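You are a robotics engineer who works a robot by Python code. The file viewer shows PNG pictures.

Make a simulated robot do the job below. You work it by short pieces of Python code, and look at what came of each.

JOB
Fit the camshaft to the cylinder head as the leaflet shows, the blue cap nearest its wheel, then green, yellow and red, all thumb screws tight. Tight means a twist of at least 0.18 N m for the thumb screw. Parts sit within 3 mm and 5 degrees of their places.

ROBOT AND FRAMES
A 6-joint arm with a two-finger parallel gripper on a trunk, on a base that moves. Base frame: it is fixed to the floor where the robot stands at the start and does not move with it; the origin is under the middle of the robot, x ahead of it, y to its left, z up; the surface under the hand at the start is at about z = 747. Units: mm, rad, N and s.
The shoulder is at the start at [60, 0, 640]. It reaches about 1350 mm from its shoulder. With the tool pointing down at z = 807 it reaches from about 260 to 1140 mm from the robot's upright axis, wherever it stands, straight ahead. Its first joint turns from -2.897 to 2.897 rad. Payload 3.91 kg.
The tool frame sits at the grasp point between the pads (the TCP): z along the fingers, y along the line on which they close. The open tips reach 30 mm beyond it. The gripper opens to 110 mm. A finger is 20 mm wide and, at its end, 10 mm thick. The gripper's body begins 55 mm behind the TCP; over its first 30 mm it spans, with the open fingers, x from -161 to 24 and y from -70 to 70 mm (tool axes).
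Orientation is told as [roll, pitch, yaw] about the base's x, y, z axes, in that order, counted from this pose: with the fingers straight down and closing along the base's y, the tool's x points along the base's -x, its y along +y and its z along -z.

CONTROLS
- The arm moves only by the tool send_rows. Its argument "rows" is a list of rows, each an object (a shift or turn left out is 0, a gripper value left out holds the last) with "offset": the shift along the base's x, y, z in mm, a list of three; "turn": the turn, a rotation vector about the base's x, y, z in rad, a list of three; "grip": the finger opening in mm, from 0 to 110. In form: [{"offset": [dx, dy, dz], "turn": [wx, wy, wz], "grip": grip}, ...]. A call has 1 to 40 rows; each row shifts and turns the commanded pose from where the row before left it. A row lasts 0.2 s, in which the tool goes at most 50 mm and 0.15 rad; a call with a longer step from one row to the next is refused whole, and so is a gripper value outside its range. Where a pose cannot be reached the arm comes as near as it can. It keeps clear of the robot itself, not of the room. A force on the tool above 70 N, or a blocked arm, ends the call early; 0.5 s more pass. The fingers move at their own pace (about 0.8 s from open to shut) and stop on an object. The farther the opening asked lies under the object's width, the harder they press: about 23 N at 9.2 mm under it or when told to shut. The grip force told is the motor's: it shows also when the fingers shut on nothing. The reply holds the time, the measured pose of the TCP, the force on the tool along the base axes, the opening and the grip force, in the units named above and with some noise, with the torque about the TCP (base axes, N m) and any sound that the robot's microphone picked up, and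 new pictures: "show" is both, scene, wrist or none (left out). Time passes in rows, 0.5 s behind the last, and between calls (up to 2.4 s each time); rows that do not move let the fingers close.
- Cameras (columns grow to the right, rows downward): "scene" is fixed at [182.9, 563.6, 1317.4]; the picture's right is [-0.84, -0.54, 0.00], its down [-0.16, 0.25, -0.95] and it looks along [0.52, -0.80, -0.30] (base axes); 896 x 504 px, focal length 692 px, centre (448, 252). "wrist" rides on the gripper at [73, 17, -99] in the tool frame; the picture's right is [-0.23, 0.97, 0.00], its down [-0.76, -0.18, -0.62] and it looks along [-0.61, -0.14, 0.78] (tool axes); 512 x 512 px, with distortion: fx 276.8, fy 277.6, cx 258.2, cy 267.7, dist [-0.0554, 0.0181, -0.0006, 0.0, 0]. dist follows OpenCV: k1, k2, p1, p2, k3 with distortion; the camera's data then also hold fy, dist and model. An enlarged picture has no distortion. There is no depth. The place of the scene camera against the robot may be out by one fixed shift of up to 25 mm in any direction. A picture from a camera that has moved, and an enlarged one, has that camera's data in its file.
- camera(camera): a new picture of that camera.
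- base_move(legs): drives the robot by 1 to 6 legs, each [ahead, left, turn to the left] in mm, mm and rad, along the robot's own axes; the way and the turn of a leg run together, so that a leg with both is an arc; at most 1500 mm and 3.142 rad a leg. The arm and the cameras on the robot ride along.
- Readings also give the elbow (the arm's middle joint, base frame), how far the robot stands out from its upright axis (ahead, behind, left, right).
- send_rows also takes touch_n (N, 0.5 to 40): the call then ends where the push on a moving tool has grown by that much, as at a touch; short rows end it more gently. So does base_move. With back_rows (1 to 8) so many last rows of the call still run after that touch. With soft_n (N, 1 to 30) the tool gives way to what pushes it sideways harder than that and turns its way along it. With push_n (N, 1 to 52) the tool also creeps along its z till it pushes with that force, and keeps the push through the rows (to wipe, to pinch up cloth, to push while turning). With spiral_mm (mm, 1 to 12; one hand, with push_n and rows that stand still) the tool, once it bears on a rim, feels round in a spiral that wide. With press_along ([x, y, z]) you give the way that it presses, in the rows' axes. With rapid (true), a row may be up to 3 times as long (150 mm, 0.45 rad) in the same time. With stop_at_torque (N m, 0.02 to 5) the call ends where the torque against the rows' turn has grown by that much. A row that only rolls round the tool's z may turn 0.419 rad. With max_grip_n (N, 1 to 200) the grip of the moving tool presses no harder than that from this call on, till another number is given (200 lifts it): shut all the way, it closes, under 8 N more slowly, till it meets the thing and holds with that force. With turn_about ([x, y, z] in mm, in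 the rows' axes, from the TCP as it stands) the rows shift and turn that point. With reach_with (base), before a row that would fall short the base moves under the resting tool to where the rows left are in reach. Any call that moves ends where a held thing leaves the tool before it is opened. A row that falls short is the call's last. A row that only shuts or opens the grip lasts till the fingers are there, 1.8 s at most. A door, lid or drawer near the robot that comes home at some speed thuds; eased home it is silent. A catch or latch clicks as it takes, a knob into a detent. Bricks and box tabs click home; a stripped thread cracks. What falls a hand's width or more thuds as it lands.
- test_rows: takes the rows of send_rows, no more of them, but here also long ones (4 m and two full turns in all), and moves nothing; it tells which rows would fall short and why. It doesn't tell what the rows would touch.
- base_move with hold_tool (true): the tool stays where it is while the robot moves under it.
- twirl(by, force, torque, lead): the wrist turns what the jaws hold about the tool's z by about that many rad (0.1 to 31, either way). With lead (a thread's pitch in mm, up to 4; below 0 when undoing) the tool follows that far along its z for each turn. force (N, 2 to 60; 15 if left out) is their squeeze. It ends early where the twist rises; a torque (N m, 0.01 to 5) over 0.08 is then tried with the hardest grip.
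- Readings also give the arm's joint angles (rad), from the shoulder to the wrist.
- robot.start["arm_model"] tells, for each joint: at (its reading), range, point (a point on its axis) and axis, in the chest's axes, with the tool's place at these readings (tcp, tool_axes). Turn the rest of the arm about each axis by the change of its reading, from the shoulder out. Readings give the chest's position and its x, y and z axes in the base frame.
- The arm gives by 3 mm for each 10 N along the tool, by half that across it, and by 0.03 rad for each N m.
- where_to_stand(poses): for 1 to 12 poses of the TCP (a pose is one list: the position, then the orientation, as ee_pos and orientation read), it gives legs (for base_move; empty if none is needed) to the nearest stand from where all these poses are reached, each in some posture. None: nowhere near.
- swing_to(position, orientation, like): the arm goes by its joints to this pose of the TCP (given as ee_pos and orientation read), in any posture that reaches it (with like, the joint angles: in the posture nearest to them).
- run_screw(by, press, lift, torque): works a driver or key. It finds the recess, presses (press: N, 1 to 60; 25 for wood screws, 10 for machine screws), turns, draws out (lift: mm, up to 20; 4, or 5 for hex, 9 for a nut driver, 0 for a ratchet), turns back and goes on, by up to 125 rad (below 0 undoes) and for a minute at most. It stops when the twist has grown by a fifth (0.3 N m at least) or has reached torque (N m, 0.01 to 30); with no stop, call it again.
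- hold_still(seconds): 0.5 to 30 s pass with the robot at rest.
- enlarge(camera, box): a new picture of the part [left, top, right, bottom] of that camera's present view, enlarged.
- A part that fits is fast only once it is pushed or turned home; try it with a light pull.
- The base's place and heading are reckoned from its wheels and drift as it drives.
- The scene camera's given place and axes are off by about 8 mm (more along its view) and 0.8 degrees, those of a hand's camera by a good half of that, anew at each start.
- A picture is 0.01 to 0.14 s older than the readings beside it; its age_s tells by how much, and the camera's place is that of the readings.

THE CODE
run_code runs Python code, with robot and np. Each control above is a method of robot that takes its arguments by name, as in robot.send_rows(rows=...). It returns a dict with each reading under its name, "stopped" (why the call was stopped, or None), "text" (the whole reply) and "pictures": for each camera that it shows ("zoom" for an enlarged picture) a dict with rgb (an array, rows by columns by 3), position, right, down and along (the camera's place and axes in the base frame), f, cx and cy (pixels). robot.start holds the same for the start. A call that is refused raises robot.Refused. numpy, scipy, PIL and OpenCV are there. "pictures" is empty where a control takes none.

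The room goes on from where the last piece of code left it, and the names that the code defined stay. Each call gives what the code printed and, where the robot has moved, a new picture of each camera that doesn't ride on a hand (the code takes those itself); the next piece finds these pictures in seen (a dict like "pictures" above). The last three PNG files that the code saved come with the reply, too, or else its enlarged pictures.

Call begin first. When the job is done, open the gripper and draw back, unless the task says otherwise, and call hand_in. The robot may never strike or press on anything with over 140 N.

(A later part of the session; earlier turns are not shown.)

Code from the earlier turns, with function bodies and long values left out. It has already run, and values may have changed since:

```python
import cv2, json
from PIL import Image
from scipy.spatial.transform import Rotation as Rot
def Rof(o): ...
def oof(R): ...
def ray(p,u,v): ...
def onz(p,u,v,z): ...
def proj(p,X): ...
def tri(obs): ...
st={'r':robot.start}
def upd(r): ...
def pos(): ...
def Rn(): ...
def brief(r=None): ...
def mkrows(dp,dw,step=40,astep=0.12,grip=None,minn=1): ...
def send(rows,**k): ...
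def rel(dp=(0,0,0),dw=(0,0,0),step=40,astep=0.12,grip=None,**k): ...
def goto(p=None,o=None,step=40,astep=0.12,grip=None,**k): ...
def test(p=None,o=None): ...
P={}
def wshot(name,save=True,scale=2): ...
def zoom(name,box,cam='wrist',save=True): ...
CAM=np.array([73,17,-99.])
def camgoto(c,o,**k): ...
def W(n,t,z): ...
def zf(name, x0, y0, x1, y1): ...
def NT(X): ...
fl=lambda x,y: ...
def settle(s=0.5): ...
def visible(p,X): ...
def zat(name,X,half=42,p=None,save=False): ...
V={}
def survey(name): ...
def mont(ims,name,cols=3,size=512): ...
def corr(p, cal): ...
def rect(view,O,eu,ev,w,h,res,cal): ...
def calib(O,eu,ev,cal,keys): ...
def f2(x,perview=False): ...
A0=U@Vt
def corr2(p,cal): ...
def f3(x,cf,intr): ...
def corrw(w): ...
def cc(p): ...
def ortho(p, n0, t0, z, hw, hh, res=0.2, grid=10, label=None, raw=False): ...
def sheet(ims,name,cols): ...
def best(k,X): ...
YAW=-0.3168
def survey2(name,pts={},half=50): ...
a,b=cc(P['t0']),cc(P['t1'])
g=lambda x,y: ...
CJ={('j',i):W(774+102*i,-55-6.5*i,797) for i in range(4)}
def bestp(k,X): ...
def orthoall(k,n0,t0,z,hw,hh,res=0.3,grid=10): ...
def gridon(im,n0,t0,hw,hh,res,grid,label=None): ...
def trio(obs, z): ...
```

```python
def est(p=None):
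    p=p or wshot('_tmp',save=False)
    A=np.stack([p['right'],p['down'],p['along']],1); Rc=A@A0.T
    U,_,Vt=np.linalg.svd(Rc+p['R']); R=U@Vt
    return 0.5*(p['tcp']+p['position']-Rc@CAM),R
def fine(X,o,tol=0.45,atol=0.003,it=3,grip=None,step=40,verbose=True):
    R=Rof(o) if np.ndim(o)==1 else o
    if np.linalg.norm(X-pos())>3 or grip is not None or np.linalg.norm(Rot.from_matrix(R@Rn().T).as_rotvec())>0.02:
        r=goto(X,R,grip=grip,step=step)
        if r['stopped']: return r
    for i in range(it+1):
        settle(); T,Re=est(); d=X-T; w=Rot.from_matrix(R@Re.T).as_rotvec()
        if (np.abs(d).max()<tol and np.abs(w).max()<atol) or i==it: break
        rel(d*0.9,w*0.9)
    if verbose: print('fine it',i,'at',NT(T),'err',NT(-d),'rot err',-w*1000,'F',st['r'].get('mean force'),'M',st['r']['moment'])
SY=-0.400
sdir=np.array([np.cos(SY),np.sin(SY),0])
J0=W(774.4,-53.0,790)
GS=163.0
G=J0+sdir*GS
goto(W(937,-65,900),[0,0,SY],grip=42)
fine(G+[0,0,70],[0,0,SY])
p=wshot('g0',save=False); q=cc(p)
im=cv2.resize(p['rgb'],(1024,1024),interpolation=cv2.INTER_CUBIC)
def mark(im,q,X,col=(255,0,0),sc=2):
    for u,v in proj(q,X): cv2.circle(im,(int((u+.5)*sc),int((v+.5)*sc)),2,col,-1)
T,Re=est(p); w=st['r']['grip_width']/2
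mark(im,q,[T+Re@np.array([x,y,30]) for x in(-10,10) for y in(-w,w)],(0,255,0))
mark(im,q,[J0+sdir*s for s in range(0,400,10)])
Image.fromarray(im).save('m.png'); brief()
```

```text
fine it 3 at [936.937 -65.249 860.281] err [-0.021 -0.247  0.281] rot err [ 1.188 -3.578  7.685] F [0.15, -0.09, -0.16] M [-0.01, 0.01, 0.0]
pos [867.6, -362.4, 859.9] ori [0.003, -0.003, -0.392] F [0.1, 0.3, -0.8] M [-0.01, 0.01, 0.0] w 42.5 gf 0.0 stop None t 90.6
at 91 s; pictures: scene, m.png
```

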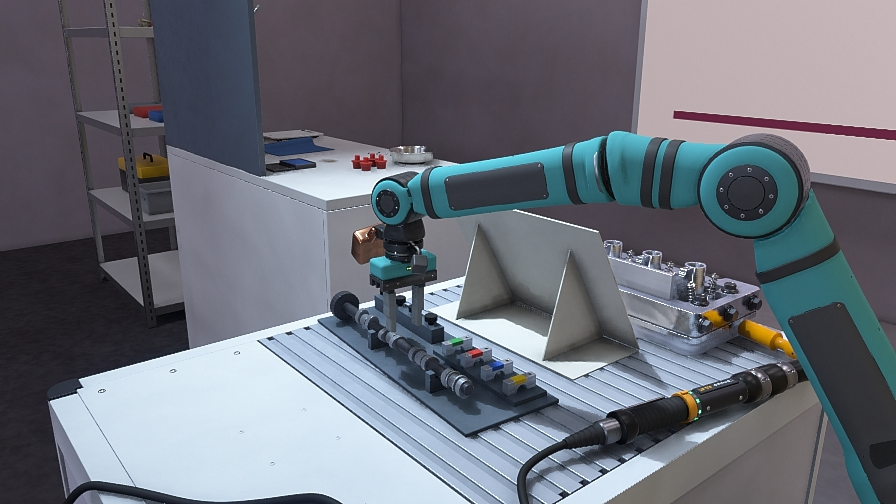

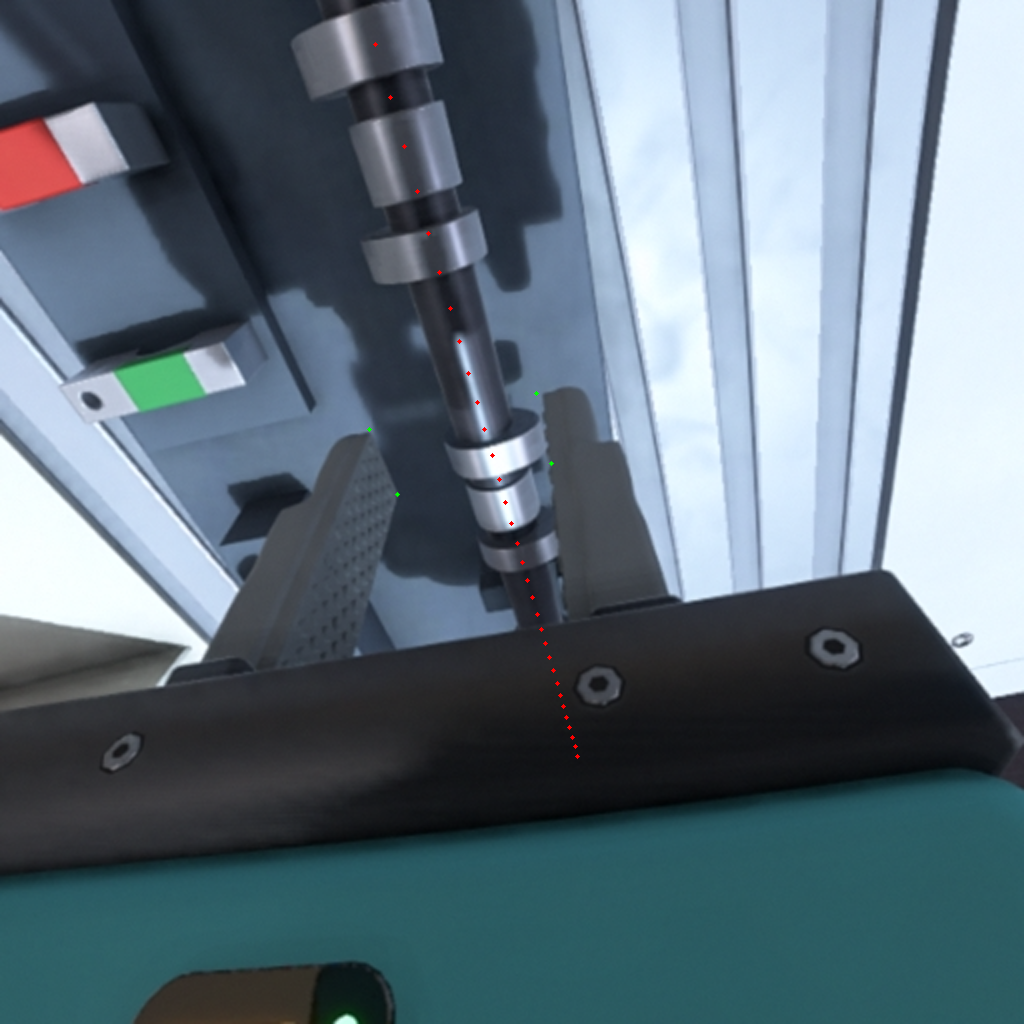

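```python
r=rel([0,0,-52],[0,0,-0.008],step=15,touch_n=6); brief()
fine(G+[0,0,18],[0,0,SY],it=2)
def meanFM(n=4,s=0.5):
    F=[];Mo=[]
    for i in range(n):
        r=settle(s); F.append(r['mean force']); Mo.append(r['moment'])
    return np.mean(F,0),np.mean(Mo,0)
print('before',meanFM())
wshot('g1',save=False)
def grip(w,n=1,**k):
    return send([{'grip':w}]+[{'offset':[0,0,0]}]*n,**k)
grip(0,2); brief(); print('closed',meanFM())
wshot('g2',save=False)
rel([0,0,4],step=1.5); print('lift',meanFM()); brief()
wshot('g3',save=False)
mont([P[k]['rgb'] for k in('g1','g2','g3')],'m',3,512)
zoom('z',[310,200,490,420],cam='scene')
```

```text
pos [867.7, -363.2, 807.2] ori [0.004, -0.003, -0.403] F [-0.2, -0.8, -0.4] M [0.02, 0.01, 0.01] w 42.5 gf 0.1 stop None t 93.2
fine it 2 at [937.544 -64.651 808.161] err [0.587 0.352 0.161] rot err [-4.202  5.119 -2.552] F [-0.23, 0.09, -0.25] M [0.01, 0.01, -0.02]
before (array([-0.168,  0.027, -0.13 ]), array([0.013, 0.   , 0.   ]))
pos [867.7, -361.8, 807.7] ori [-0.007, 0.006, -0.402] F [2.4, -1.2, 0.0] M [-0.08, -0.21, -0.08] w 18.6 gf 23.5 stop None t 99.0
closed (array([ 0.78 , -1.397,  0.1  ]), array([-0.01, -0.06, -0.01]))
lift (array([-0.43 , -0.318, -8.003]), array([ 0.082,  0.152, -0.053]))
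pos [867.5, -363.0, 808.5] ori [0.0, 0.007, -0.398] F [-1.2, -0.4, -8.1] M [0.09, 0.15, -0.05] w 18.6 gf 23.1 stop None t 104.0
at 104 s; pictures: scene, m.png, z.png
```

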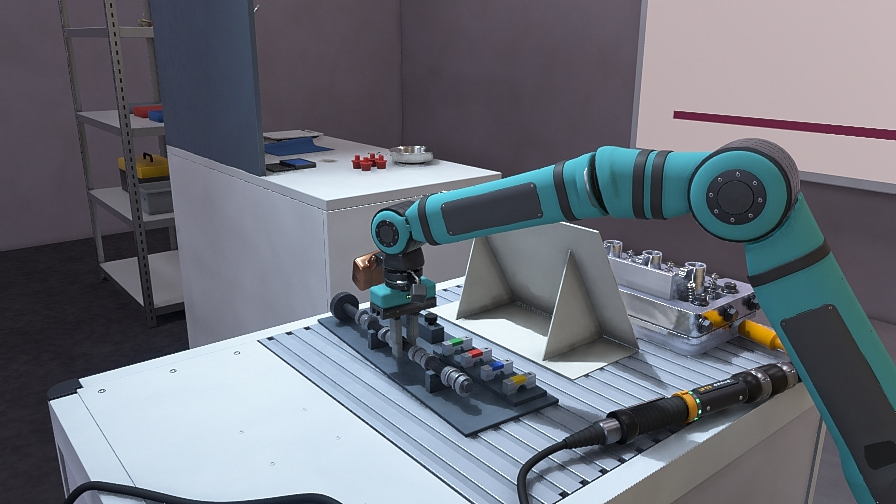

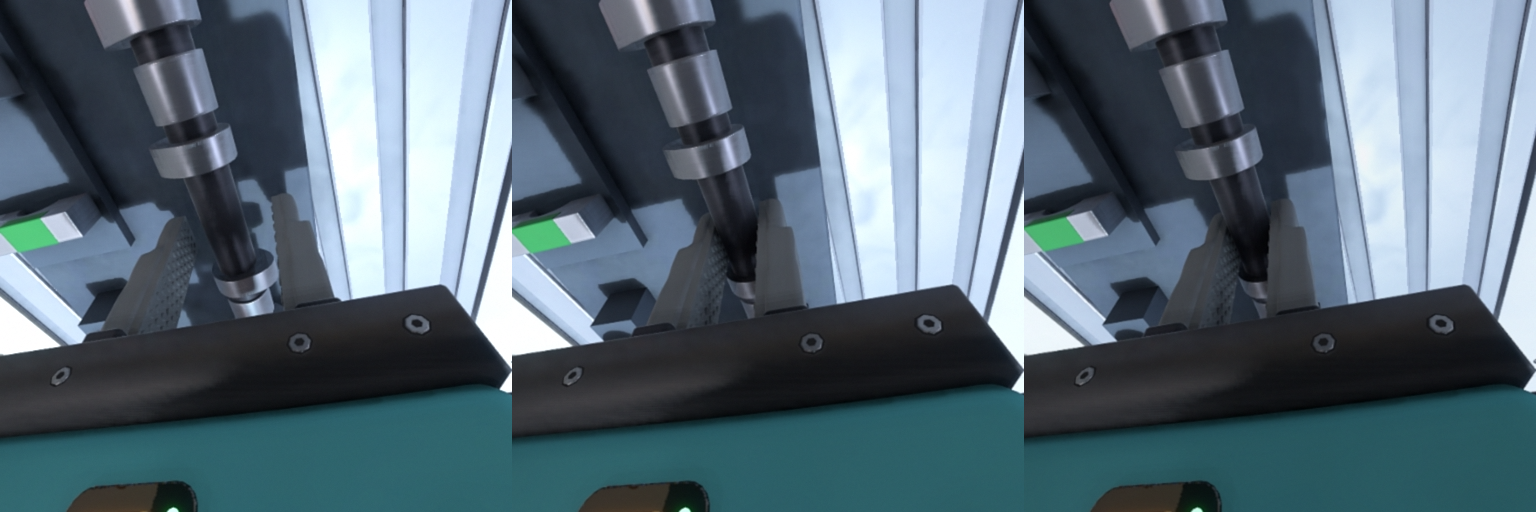

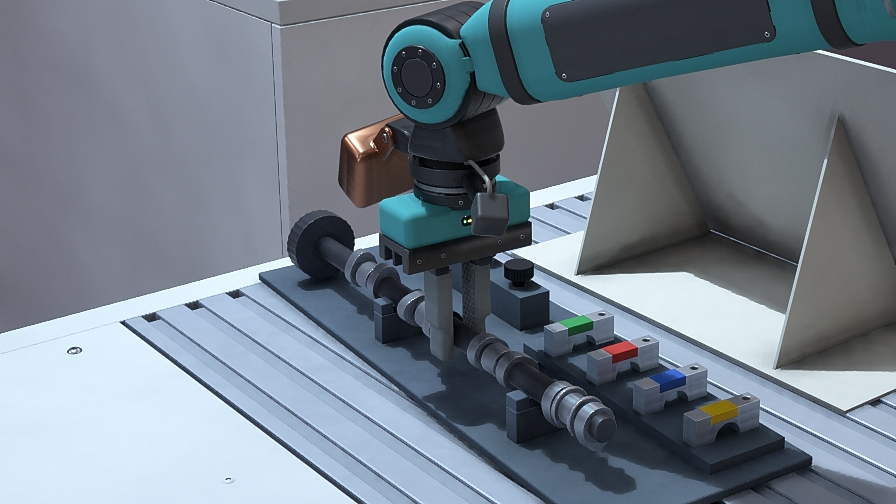

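```python
for i in range(3):
    rel([0,0,2.5],step=1.5); F,Mo=meanFM(3); print('lift',NT(pos()),st['r']['orientation'],NT(F),NT(Mo),st['r']['grip_width'])
wshot('g4',save=False)
mont([P[k]['rgb'] for k in('g2','g4')],'m',2,768)
zoom('z',[310,260,490,420],cam='scene')
```

```text
lift [938.584 -64.763 810.3  ] [0.0, 0.007, -0.402] [  0.834  -2.058 -10.497] [-0.039  0.145 -0.21 ] 18.6
lift [938.356 -63.468 812.6  ] [0.0, 0.007, -0.399] [  0.382  -0.62  -14.403] [-0.037  0.111 -0.107] 18.6
lift [937.66  -63.281 813.9  ] [-0.001, 0.005, -0.399] [  0.782  -0.492 -14.73 ] [ 0.001  0.092 -0.083] 18.6
at 111 s; pictures: scene, m.png, z.png
```

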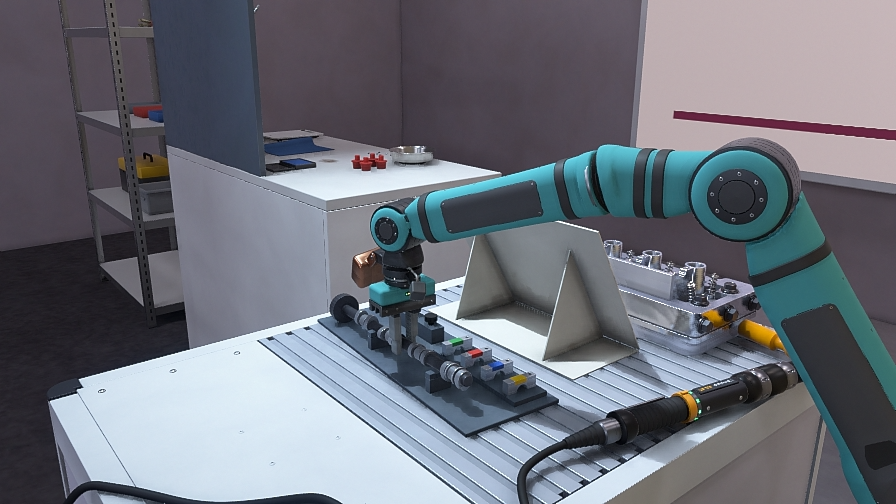

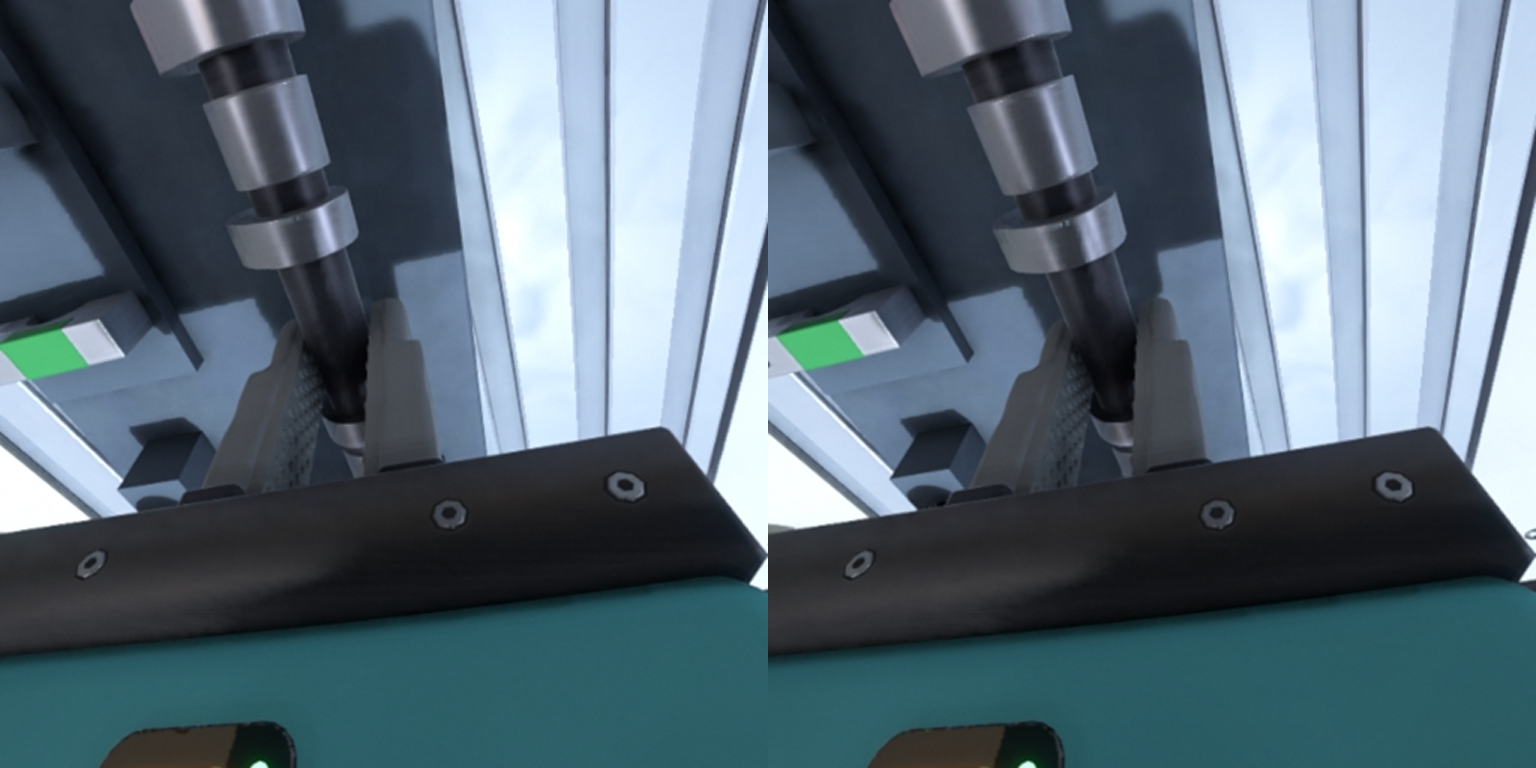

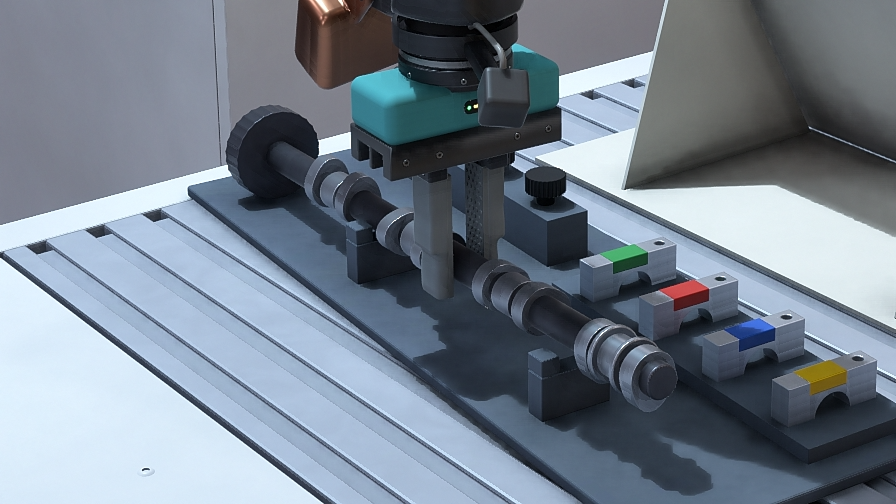

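```python
F,Mo=meanFM(4); print('now',NT(pos()),NT(F),NT(Mo))
for i in range(9):
    rel([0,0,-1.5],step=1.5); F,Mo=meanFM(3); print('down',NT(pos()),st['r']['orientation'],NT(F),NT(Mo),st['r']['grip_width'])
    if F[2]>-1: break
zoom('z',[310,260,490,420],cam='scene')
```

```text
now [937.533 -63.218 813.9  ] [  0.98   -0.415 -14.608] [-0.014  0.096 -0.08 ]
down [937.09  -63.157 813.3  ] [-0.002, 0.002, -0.398] [  0.811  -0.359 -13.93 ] [-0.029 -0.059 -0.08 ] 18.6
down [936.841 -63.981 810.4  ] [-0.002, 0.0, -0.397] [ -1.426   0.035 -13.327] [-0.025 -0.114 -0.037] 18.6
down [936.969 -64.359 810.3  ] [0.0, 0.0, -0.396] [ -1.338   0.198 -11.893] [ 0.014 -0.031 -0.013] 18.6
down [937.348 -64.231 810.6  ] [0.0, -0.002, -0.394] [-2.01   0.594 -6.71 ] [ 0.009 -0.131  0.057] 18.6
down [937.542 -65.116 809.8  ] [0.0, -0.002, -0.394] [-2.189  0.354 -6.943] [ 0.006 -0.142  0.01 ] 18.6
down [936.334 -63.73  807.2  ] [0.0, 0.0, -0.396] [ 0.888 -0.4   -6.077] [-0.     0.053 -0.047] 18.6
down [936.491 -63.571 807.3  ] [-0.003, 0.003, -0.398] [-3.626 -1.336 -2.907] [-0.033 -0.018 -0.07 ] 18.6
down [936.586 -63.539 807.3  ] [-0.003, 0.003, -0.398] [-3.499 -1.61  -0.663] [-0.007  0.093 -0.09 ] 18.6
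at 128 s; pictures: scene, z.png
```

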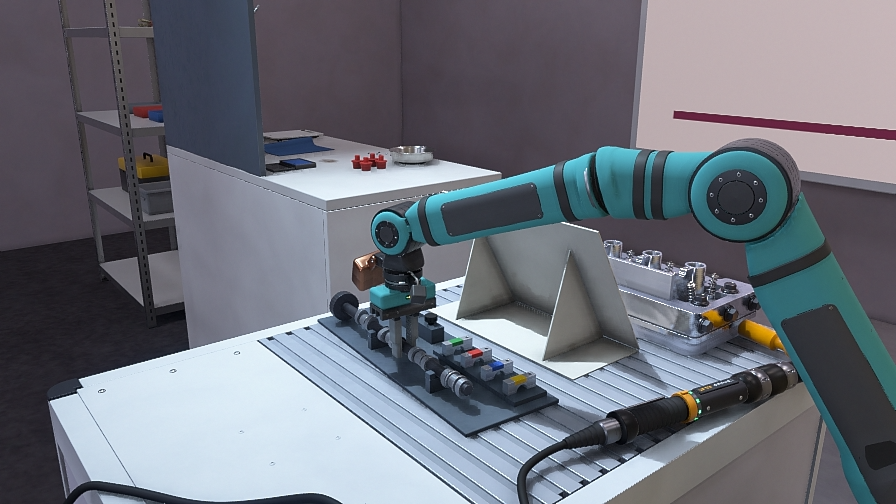

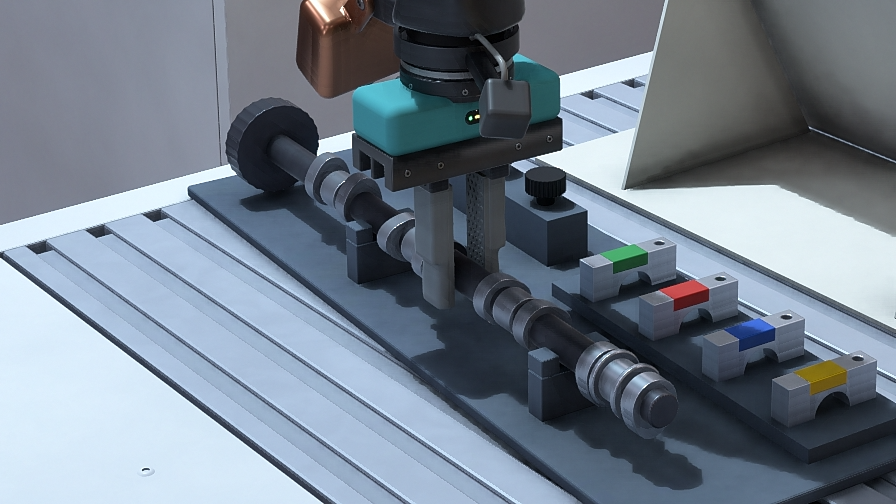

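```python
grip(42,2); brief()
rel([0,0,50],step=15)
fine(J0+sdir*(204+3)+[0,0,75],[0,0,SY],it=1)
CJ2={('j',2):J0+sdir*204,('j',3):J0+sdir*306}
survey2('t7',CJ2)
fine(J0+sdir*(204+75)+[0,0,75],[0,0,SY],it=0)
survey2('t8',CJ2)
sheet([orthoall('t7',979,-68,790,40,25,res=0.11,grid=5),orthoall('t8',979,-68,790,40,25,res=0.11,grid=5)],'m2',2)
```

```text
pos [868.4, -361.4, 809.0] ori [-0.001, 0.005, -0.397] F [-0.4, -0.1, 0.4] M [0.02, 0.03, 0.0] w 41.8 gf 0.0 stop None t 129.2
fine it 1 at [980.865 -67.088 865.704] err [0.027 1.154 0.704] rot err [-3.348 -5.733 -7.693] F [-0.23, -0.16, -0.26] M [-0.03, 0.0, 0.0]
t7 [981.316 -66.877 865.9  ] [-0.001, -0.005, -0.408] [('j', 2), ('j', 3)]
fine it 0 at [1050.876  -74.12   865.867] err [-1.767 -0.577  0.867] rot err [ 5.605 -1.569  5.409] F [-0.41, 0.08, -0.17] M [0.01, 0.04, 0.01]
t8 [1051.077  -73.991  865.9  ] [0.005, 0.002, -0.394] [('j', 2), ('j', 3)]
at 136 s; pictures: scene, m2.png
```

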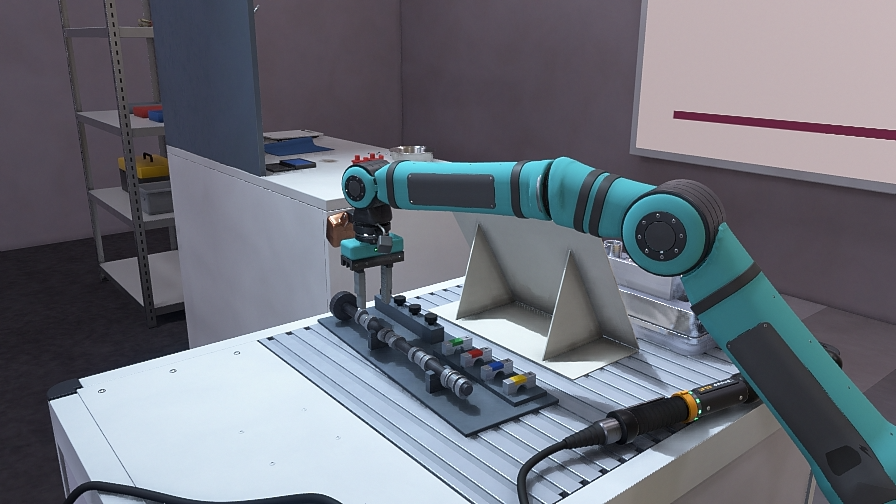

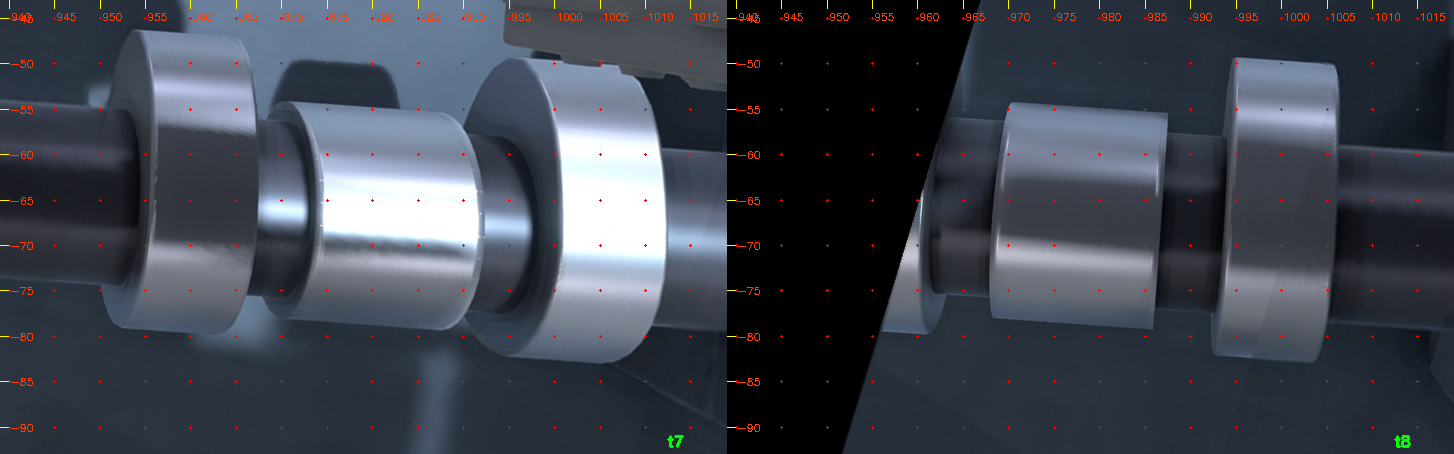

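```python
J2=W(977.9,-66.7,790)
fine(J2+[0,0,65],[0,0,SY],it=2,grip=31)
r=rel([0,0,-47],step=12,touch_n=5); brief()
fine(J2+[0,0,18],[0,0,SY],it=2)
grip(26,2); brief()
wshot('g5',save=False)
for i in range(8):
    rel(sdir*1.2); F,Mo=meanFM(2); T,Re=est(); print(NT(T),NT(F),NT(Mo))
    if F@sdir<-2.5: break
wshot('g6',save=False)
mont([P[k]['rgb'] for k in('g5','g6')],'m',2,768)
```

```text
fine it 2 at [978.15  -65.987 854.625] err [ 0.25   0.713 -0.375] rot err [-1.83  -1.267  3.662] F [-0.08, -0.29, -0.4] M [0.0, -0.01, 0.0]
pos [904.2, -376.9, 805.9] ori [-0.001, -0.002, -0.396] F [0.6, -0.8, 0.3] M [0.02, 0.0, 0.01] w 30.5 gf 0.0 stop None t 141.3
fine it 2 at [978.119 -66.499 808.668] err [0.219 0.201 0.668] rot err [-2.728 -0.806  2.952] F [0.02, 0.33, 0.02] M [0.0, 0.01, -0.02]
pos [904.8, -375.9, 808.7] ori [-0.003, 0.001, -0.397] F [0.9, -0.1, 0.1] M [0.02, 0.02, 0.0] w 25.7 gf 0.0 stop None t 144.9
[979.101 -67.283 807.721] [-0.01   0.06  -0.145] [-0.014 -0.005  0.005]
[980.63  -66.475 808.571] [0.074 0.109 0.095] [0.014 0.005 0.005]
[981.822 -67.113 808.447] [-0.174  0.126 -0.02 ] [ 0.024 -0.024  0.   ]
[982.282 -67.477 808.167] [-3.269  0.831  0.795] [ 0.008  0.024 -0.055]
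at 151 s; pictures: scene, m.png
```

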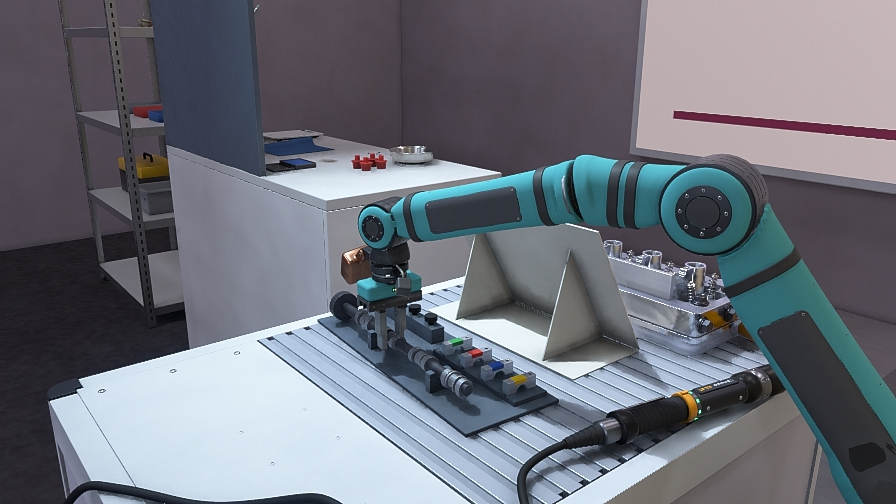

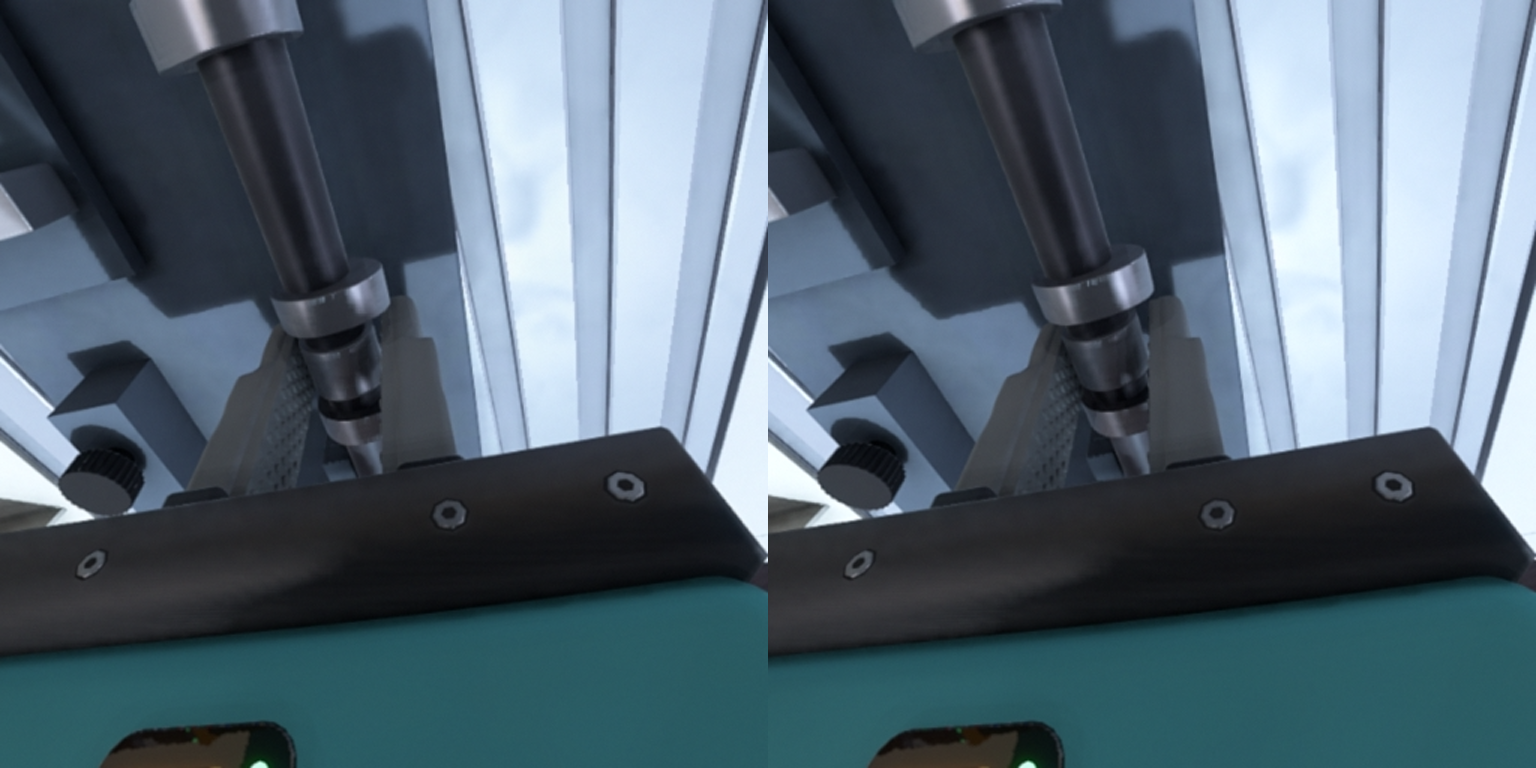

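```python
rel(sdir*0.5); F,Mo=meanFM(2); print(NT(est()[0]),NT(F),NT(Mo))
grip(0,2); F,Mo=meanFM(2); print('closed',NT(est()[0]),NT(F),NT(Mo),st['r']['grip_width'],st['r']['orientation'])
wshot('g7',save=False); zoom('za',[310,260,490,420],cam='scene',save=False)
rel(-sdir*0.5)
for i in range(5):
    rel([0,0,2.5],step=1.5); F,Mo=meanFM(3); print('lift',NT(pos()),st['r']['orientation'],NT(F),NT(Mo),st['r']['grip_width'])
wshot('g8',save=False); zoom('zb',[310,260,490,420],cam='scene',save=False)
mont([P[k]['rgb'] for k in('g7','g8')],'m',2,768)
sheet([P['za']['rgb'],P['zb']['rgb']],'z',1)
```

```text
[982.562 -67.428 808.219] [-5.424  0.788 -0.375] [ 0.011  0.046 -0.055]
closed [982.654 -66.69  808.461] [-3.292 -1.969  0.285] [-0.034  0.163  0.005] 22.5 [-0.005, 0.008, -0.398]
lift [982.552 -67.409 808.   ] [-0.003, 0.008, -0.398] [-3.345 -1.171 -3.783] [-0.001  0.066 -0.04 ] 22.5
lift [982.616 -67.599 808.   ] [-0.004, 0.006, -0.396] [ -0.868   0.829 -12.12 ] [ 0.017  0.023 -0.007] 22.5
lift [983.533 -67.5   811.3  ] [-0.005, 0.007, -0.395] [ -0.071   0.106 -17.45 ] [0.017 0.055 0.01 ] 22.5
lift [983.023 -66.616 813.7  ] [-0.002, 0.006, -0.398] [  0.013  -0.404 -17.333] [-0.015  0.034 -0.013] 22.5
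lift [984.664 -65.85  816.9  ] [-0.005, 0.006, -0.397] [ -0.101  -0.119 -17.32 ] [ 0.02   0.066 -0.003] 22.5
at 165 s; pictures: scene, m.png, z.png
```

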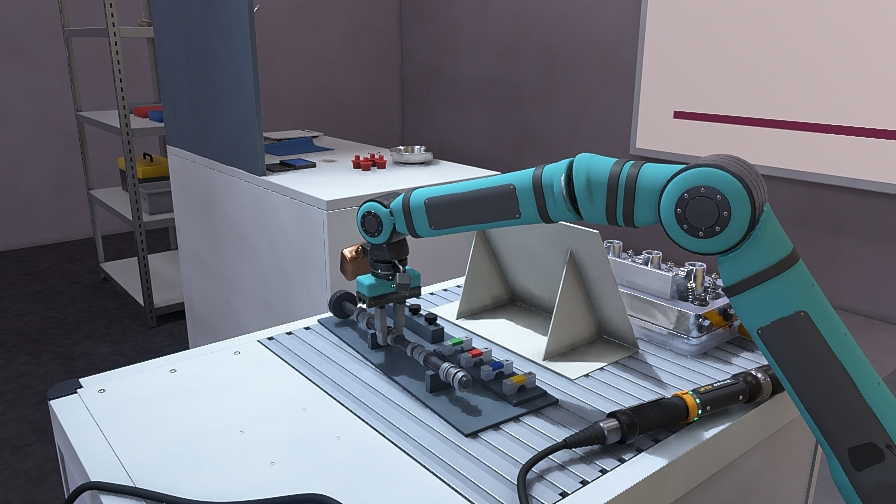

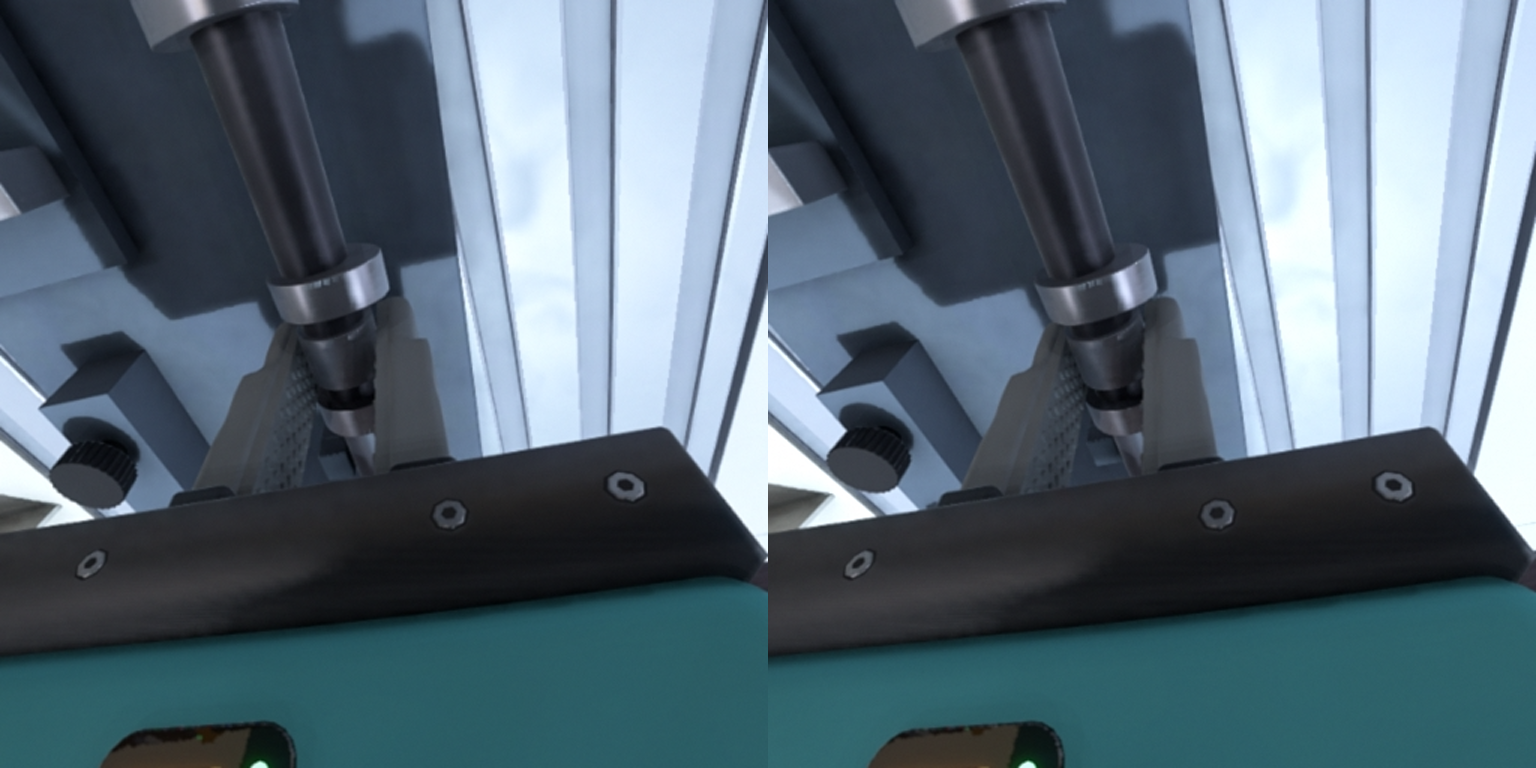

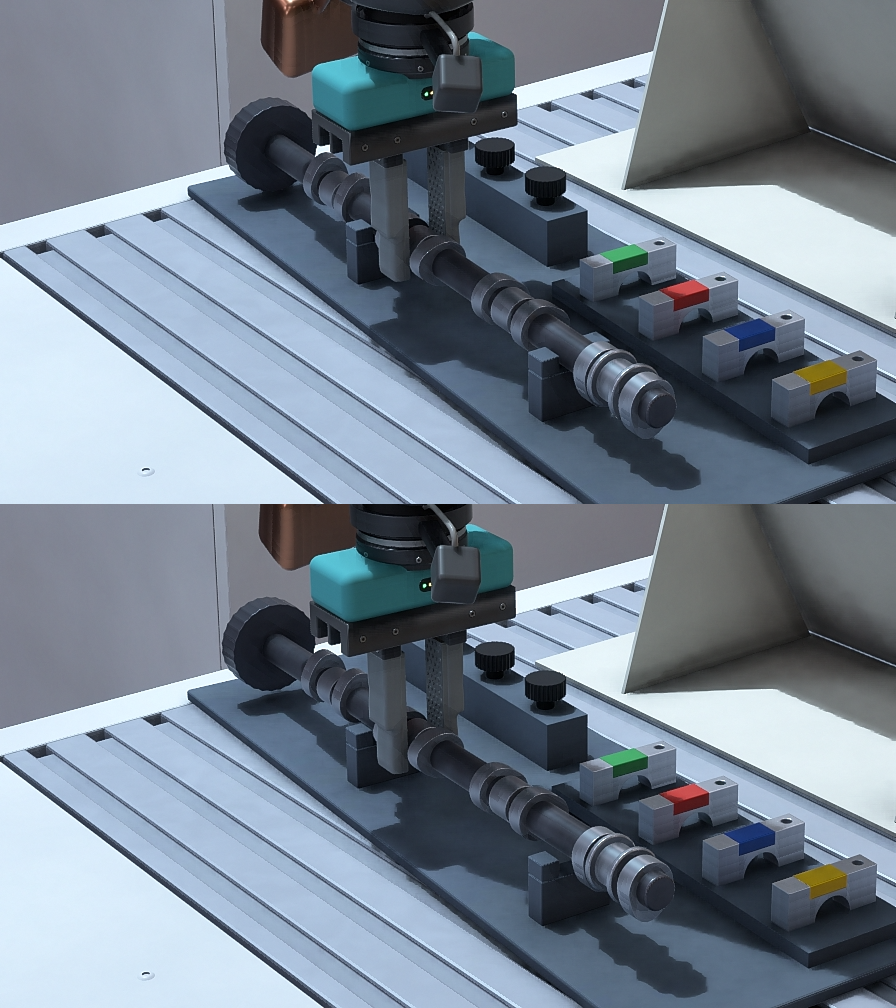

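```python
def shaftpic():
    return zoom('_s',[90,0,290,200],save=False)['rgb'], zoom('_s',[150,130,310,290],save=False)['rgb']
def shift(a,b,box):
    x0,y0,x1,y1=box
    A=cv2.cvtColor(a,cv2.COLOR_RGB2GRAY).astype(np.float32);B=cv2.cvtColor(b,cv2.COLOR_RGB2GRAY).astype(np.float32)
    m=cv2.matchTemplate(B[max(0,y0-25):y1+25,max(0,x0-25):x1+25],A[y0:y1,x0:x1],cv2.TM_CCOEFF_NORMED)
    j,i=np.unravel_index(m.argmax(),m.shape); d=np.array([i,j],float)
    if 0<i<m.shape[1]-1: d[0]+=0.5*(m[j,i-1]-m[j,i+1])/(m[j,i-1]-2*m[j,i]+m[j,i+1])
    if 0<j<m.shape[0]-1: d[1]+=0.5*(m[j-1,i]-m[j+1,i])/(m[j-1,i]-2*m[j,i]+m[j+1,i])
    return (d-[min(25,x0),min(25,y0)]).round(2)
def wheelpic(): return zoom('_s',[325,280,365,320],cam='scene',save=False)['rgb'],zoom('_s',[440,365,480,405],cam='scene',save=False)['rgb']
rel([0,0,-4],step=1); settle(1); brief()
ref=shaftpic(); refw=wheelpic(); print(refw[0].shape)
def chk():
    s=shaftpic(); w=wheelpic(); h,ww=w[0].shape[:2]
    return shift(ref[1],s[1],(80,90,370,290)), shift(refw[0],w[0],(ww//2-130,h//2-130,ww//2+130,h//2+130)), shift(refw[1],w[1],(ww//2-130,h//2-130,ww//2+130,h//2+130))
settle(10); print('10s',chk(),st['r']['mean force'])
for g_ in (21,19.5,18):
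    send([{'offset':[0,0,0]}]*5,max_grip_n=g_); settle(2); print(g_,st['r']['grasp_force'],st['r']['grip_width'],chk(),st['r']['mean force'],pos())
    if st['r']['mean force'][2]>-16.7: break
send([{'offset':[0,0,0],'grip':0}]*3,max_grip_n=200); brief()
sheet([ref[0],ref[1],cv2.resize(refw[0],(512,512)),cv2.resize(refw[1],(512,512))],'m',2)
```

```text
pos [910.6, -379.8, 812.4] ori [-0.005, 0.006, -0.397] F [0.7, -0.8, -16.9] M [0.04, 0.05, -0.01] w 22.5 gf 23.0 stop None t 167.3
(504, 896, 3)
10s (array([-0.  , -0.01]), array([0.15, 0.19]), array([-0.02, -0.17])) [0.04, 0.02, -17.56]
21 22.8 22.5 (array([ 0.  , -0.01]), array([0.12, 0.21]), array([-0.07, -0.16])) [0.06, -0.1, -17.49] [ 910.6 -379.8  812.4]
19.5 22.8 22.5 (array([ 0.01, -0.01]), array([0.12, 0.36]), array([-0.1 , -0.13])) [0.13, 0.03, -17.53] [ 910.6 -379.8  812.4]
18 23.1 22.5 (array([ 0.  , -0.02]), array([0.12, 0.36]), array([-0.13, -0.21])) [-0.11, -0.18, -17.5] [ 910.6 -379.8  812.4]
pos [910.6, -379.8, 812.4] ori [-0.005, 0.006, -0.397] F [0.3, -0.6, -18.3] M [0.01, 0.04, -0.02] w 22.5 gf 23.1 stop None t 187.3
at 187 s; pictures: scene, m.png
```

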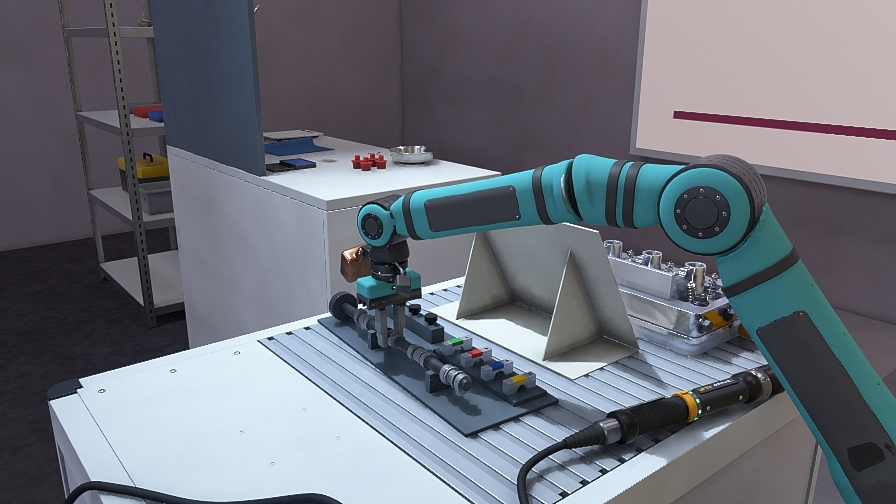

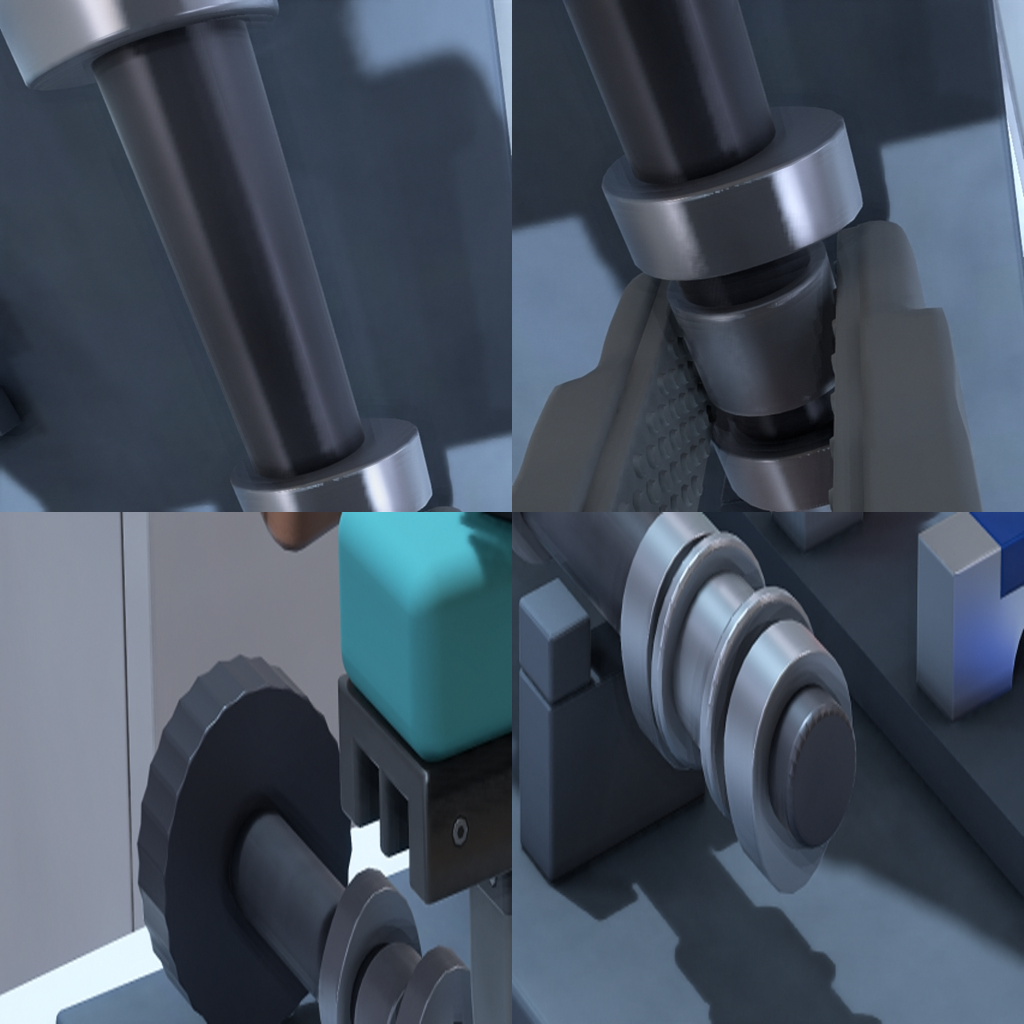

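```python
rel([0,0,-2],step=1); settle(1); brief(); print(st['r']['mean force'])
ref=shaftpic(); refw=wheelpic()
for g_ in (21,19.5,18,16.5):
    send([{'offset':[0,0,0],'grip':0}]*4,max_grip_n=g_); settle(1); print(g_,st['r']['grasp_force'],st['r']['grip_width'],chk(),st['r']['mean force'],pos())
    if st['r']['mean force'][2]>-16.5: break
send([{'offset':[0,0,0],'grip':0}]*3,max_grip_n=200); brief()
```

```text
pos [911.0, -378.8, 809.7] ori [-0.004, 0.002, -0.4] F [0.8, -1.7, -15.5] M [-0.06, -0.06, -0.03] w 22.5 gf 22.7 stop None t 189.1
[0.67, -0.83, -14.63]
21 22.9 22.5 (array([ 0.  , -0.02]), array([ 0.23, -0.03]), array([0.14, 0.48])) [0.91, -0.95, -15.02] [ 911.  -378.8  809.7]
pos [910.9, -378.8, 809.7] ori [-0.004, 0.002, -0.4] F [0.8, -2.0, -14.8] M [-0.08, -0.1, -0.04] w 22.5 gf 23.1 stop None t 191.6
at 192 s; pictures: scene, 511_zoom.png, 512_zoom.png, 513_zoom.png
```

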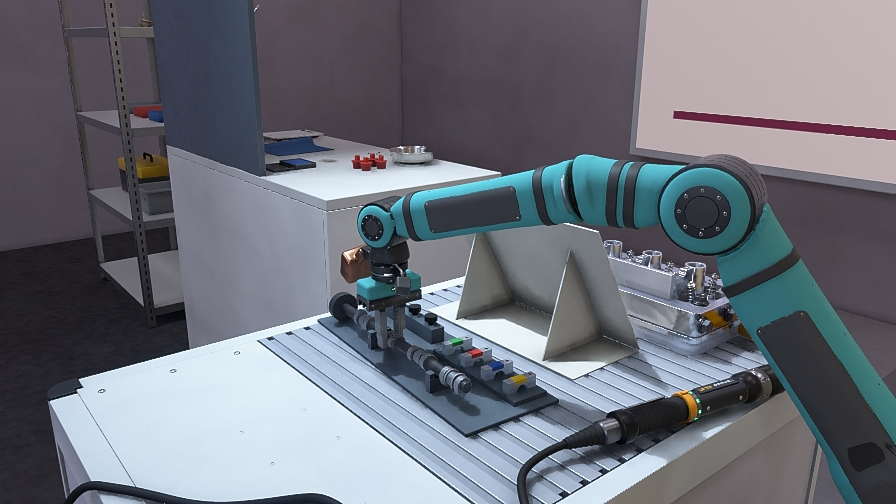

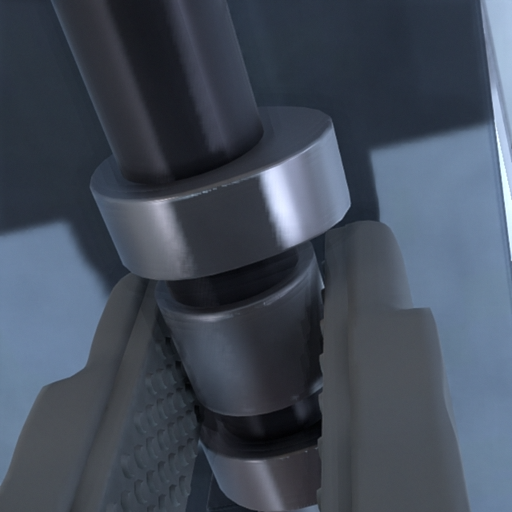

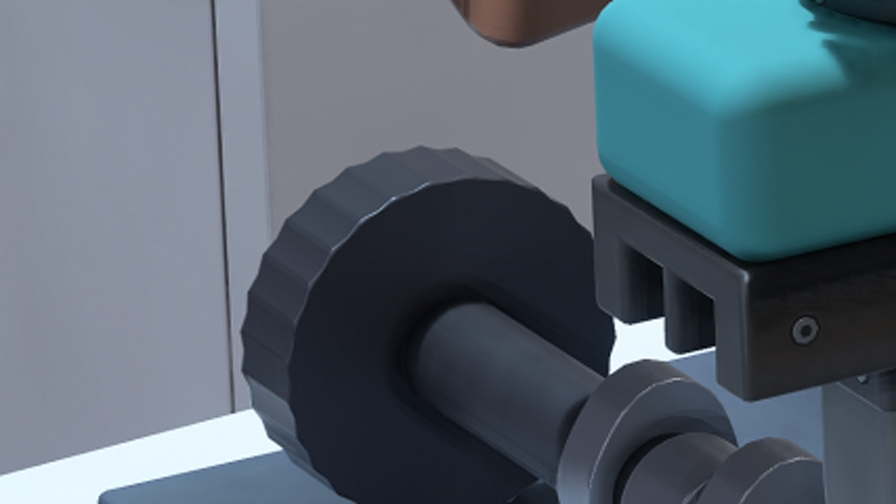

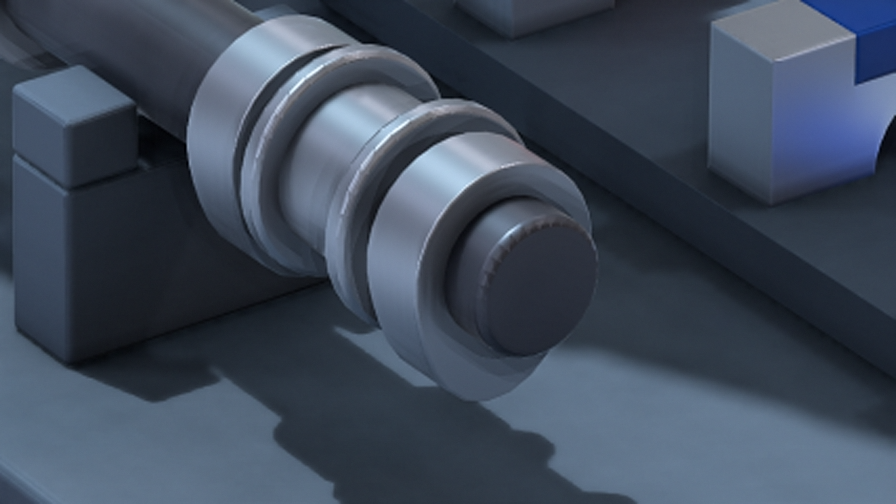

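```python
rel([0,0,2.5],step=1); settle(1); brief(); print(st['r']['mean force'])
ref=shaftpic(); refw=wheelpic()
for w_ in (14.3,15.0,15.7,16.4):
    send([{'offset':[0,0,0],'grip':w_}]*4); settle(1); f=st['r']['mean force']; print(w_,st['r']['grasp_force'],st['r']['grip_width'],chk(),f,pos(),st['r']['moment'])
    send([{'offset':[0,0,0],'grip':0}]*3)
    if f[2]>-16.5: break
brief()
Image.fromarray(refw[0]).save('m.png')
```

```text
pos [910.4, -377.6, 810.3] ori [-0.004, 0.007, -0.398] F [-0.5, 0.1, -17.1] M [-0.03, 0.06, -0.04] w 22.5 gf 22.9 stop None t 193.6
[-0.8, -0.5, -17.29]
14.3 23.3 22.5 (array([-0.05, -2.52]), array([ 1.54, -7.29]), array([20.59, 25.  ])) [0.02, 1.8, 1.37] [ 910.6 -378.9  809.3] [-0.01, -0.14, -0.16]
pos [910.6, -378.9, 809.3] ori [-0.003, 0.002, -0.399] F [-0.1, 1.7, -0.3] M [-0.01, -0.15, -0.11] w 22.5 gf 23.7 stop None t 197.7
at 198 s; pictures: scene, m.png
```

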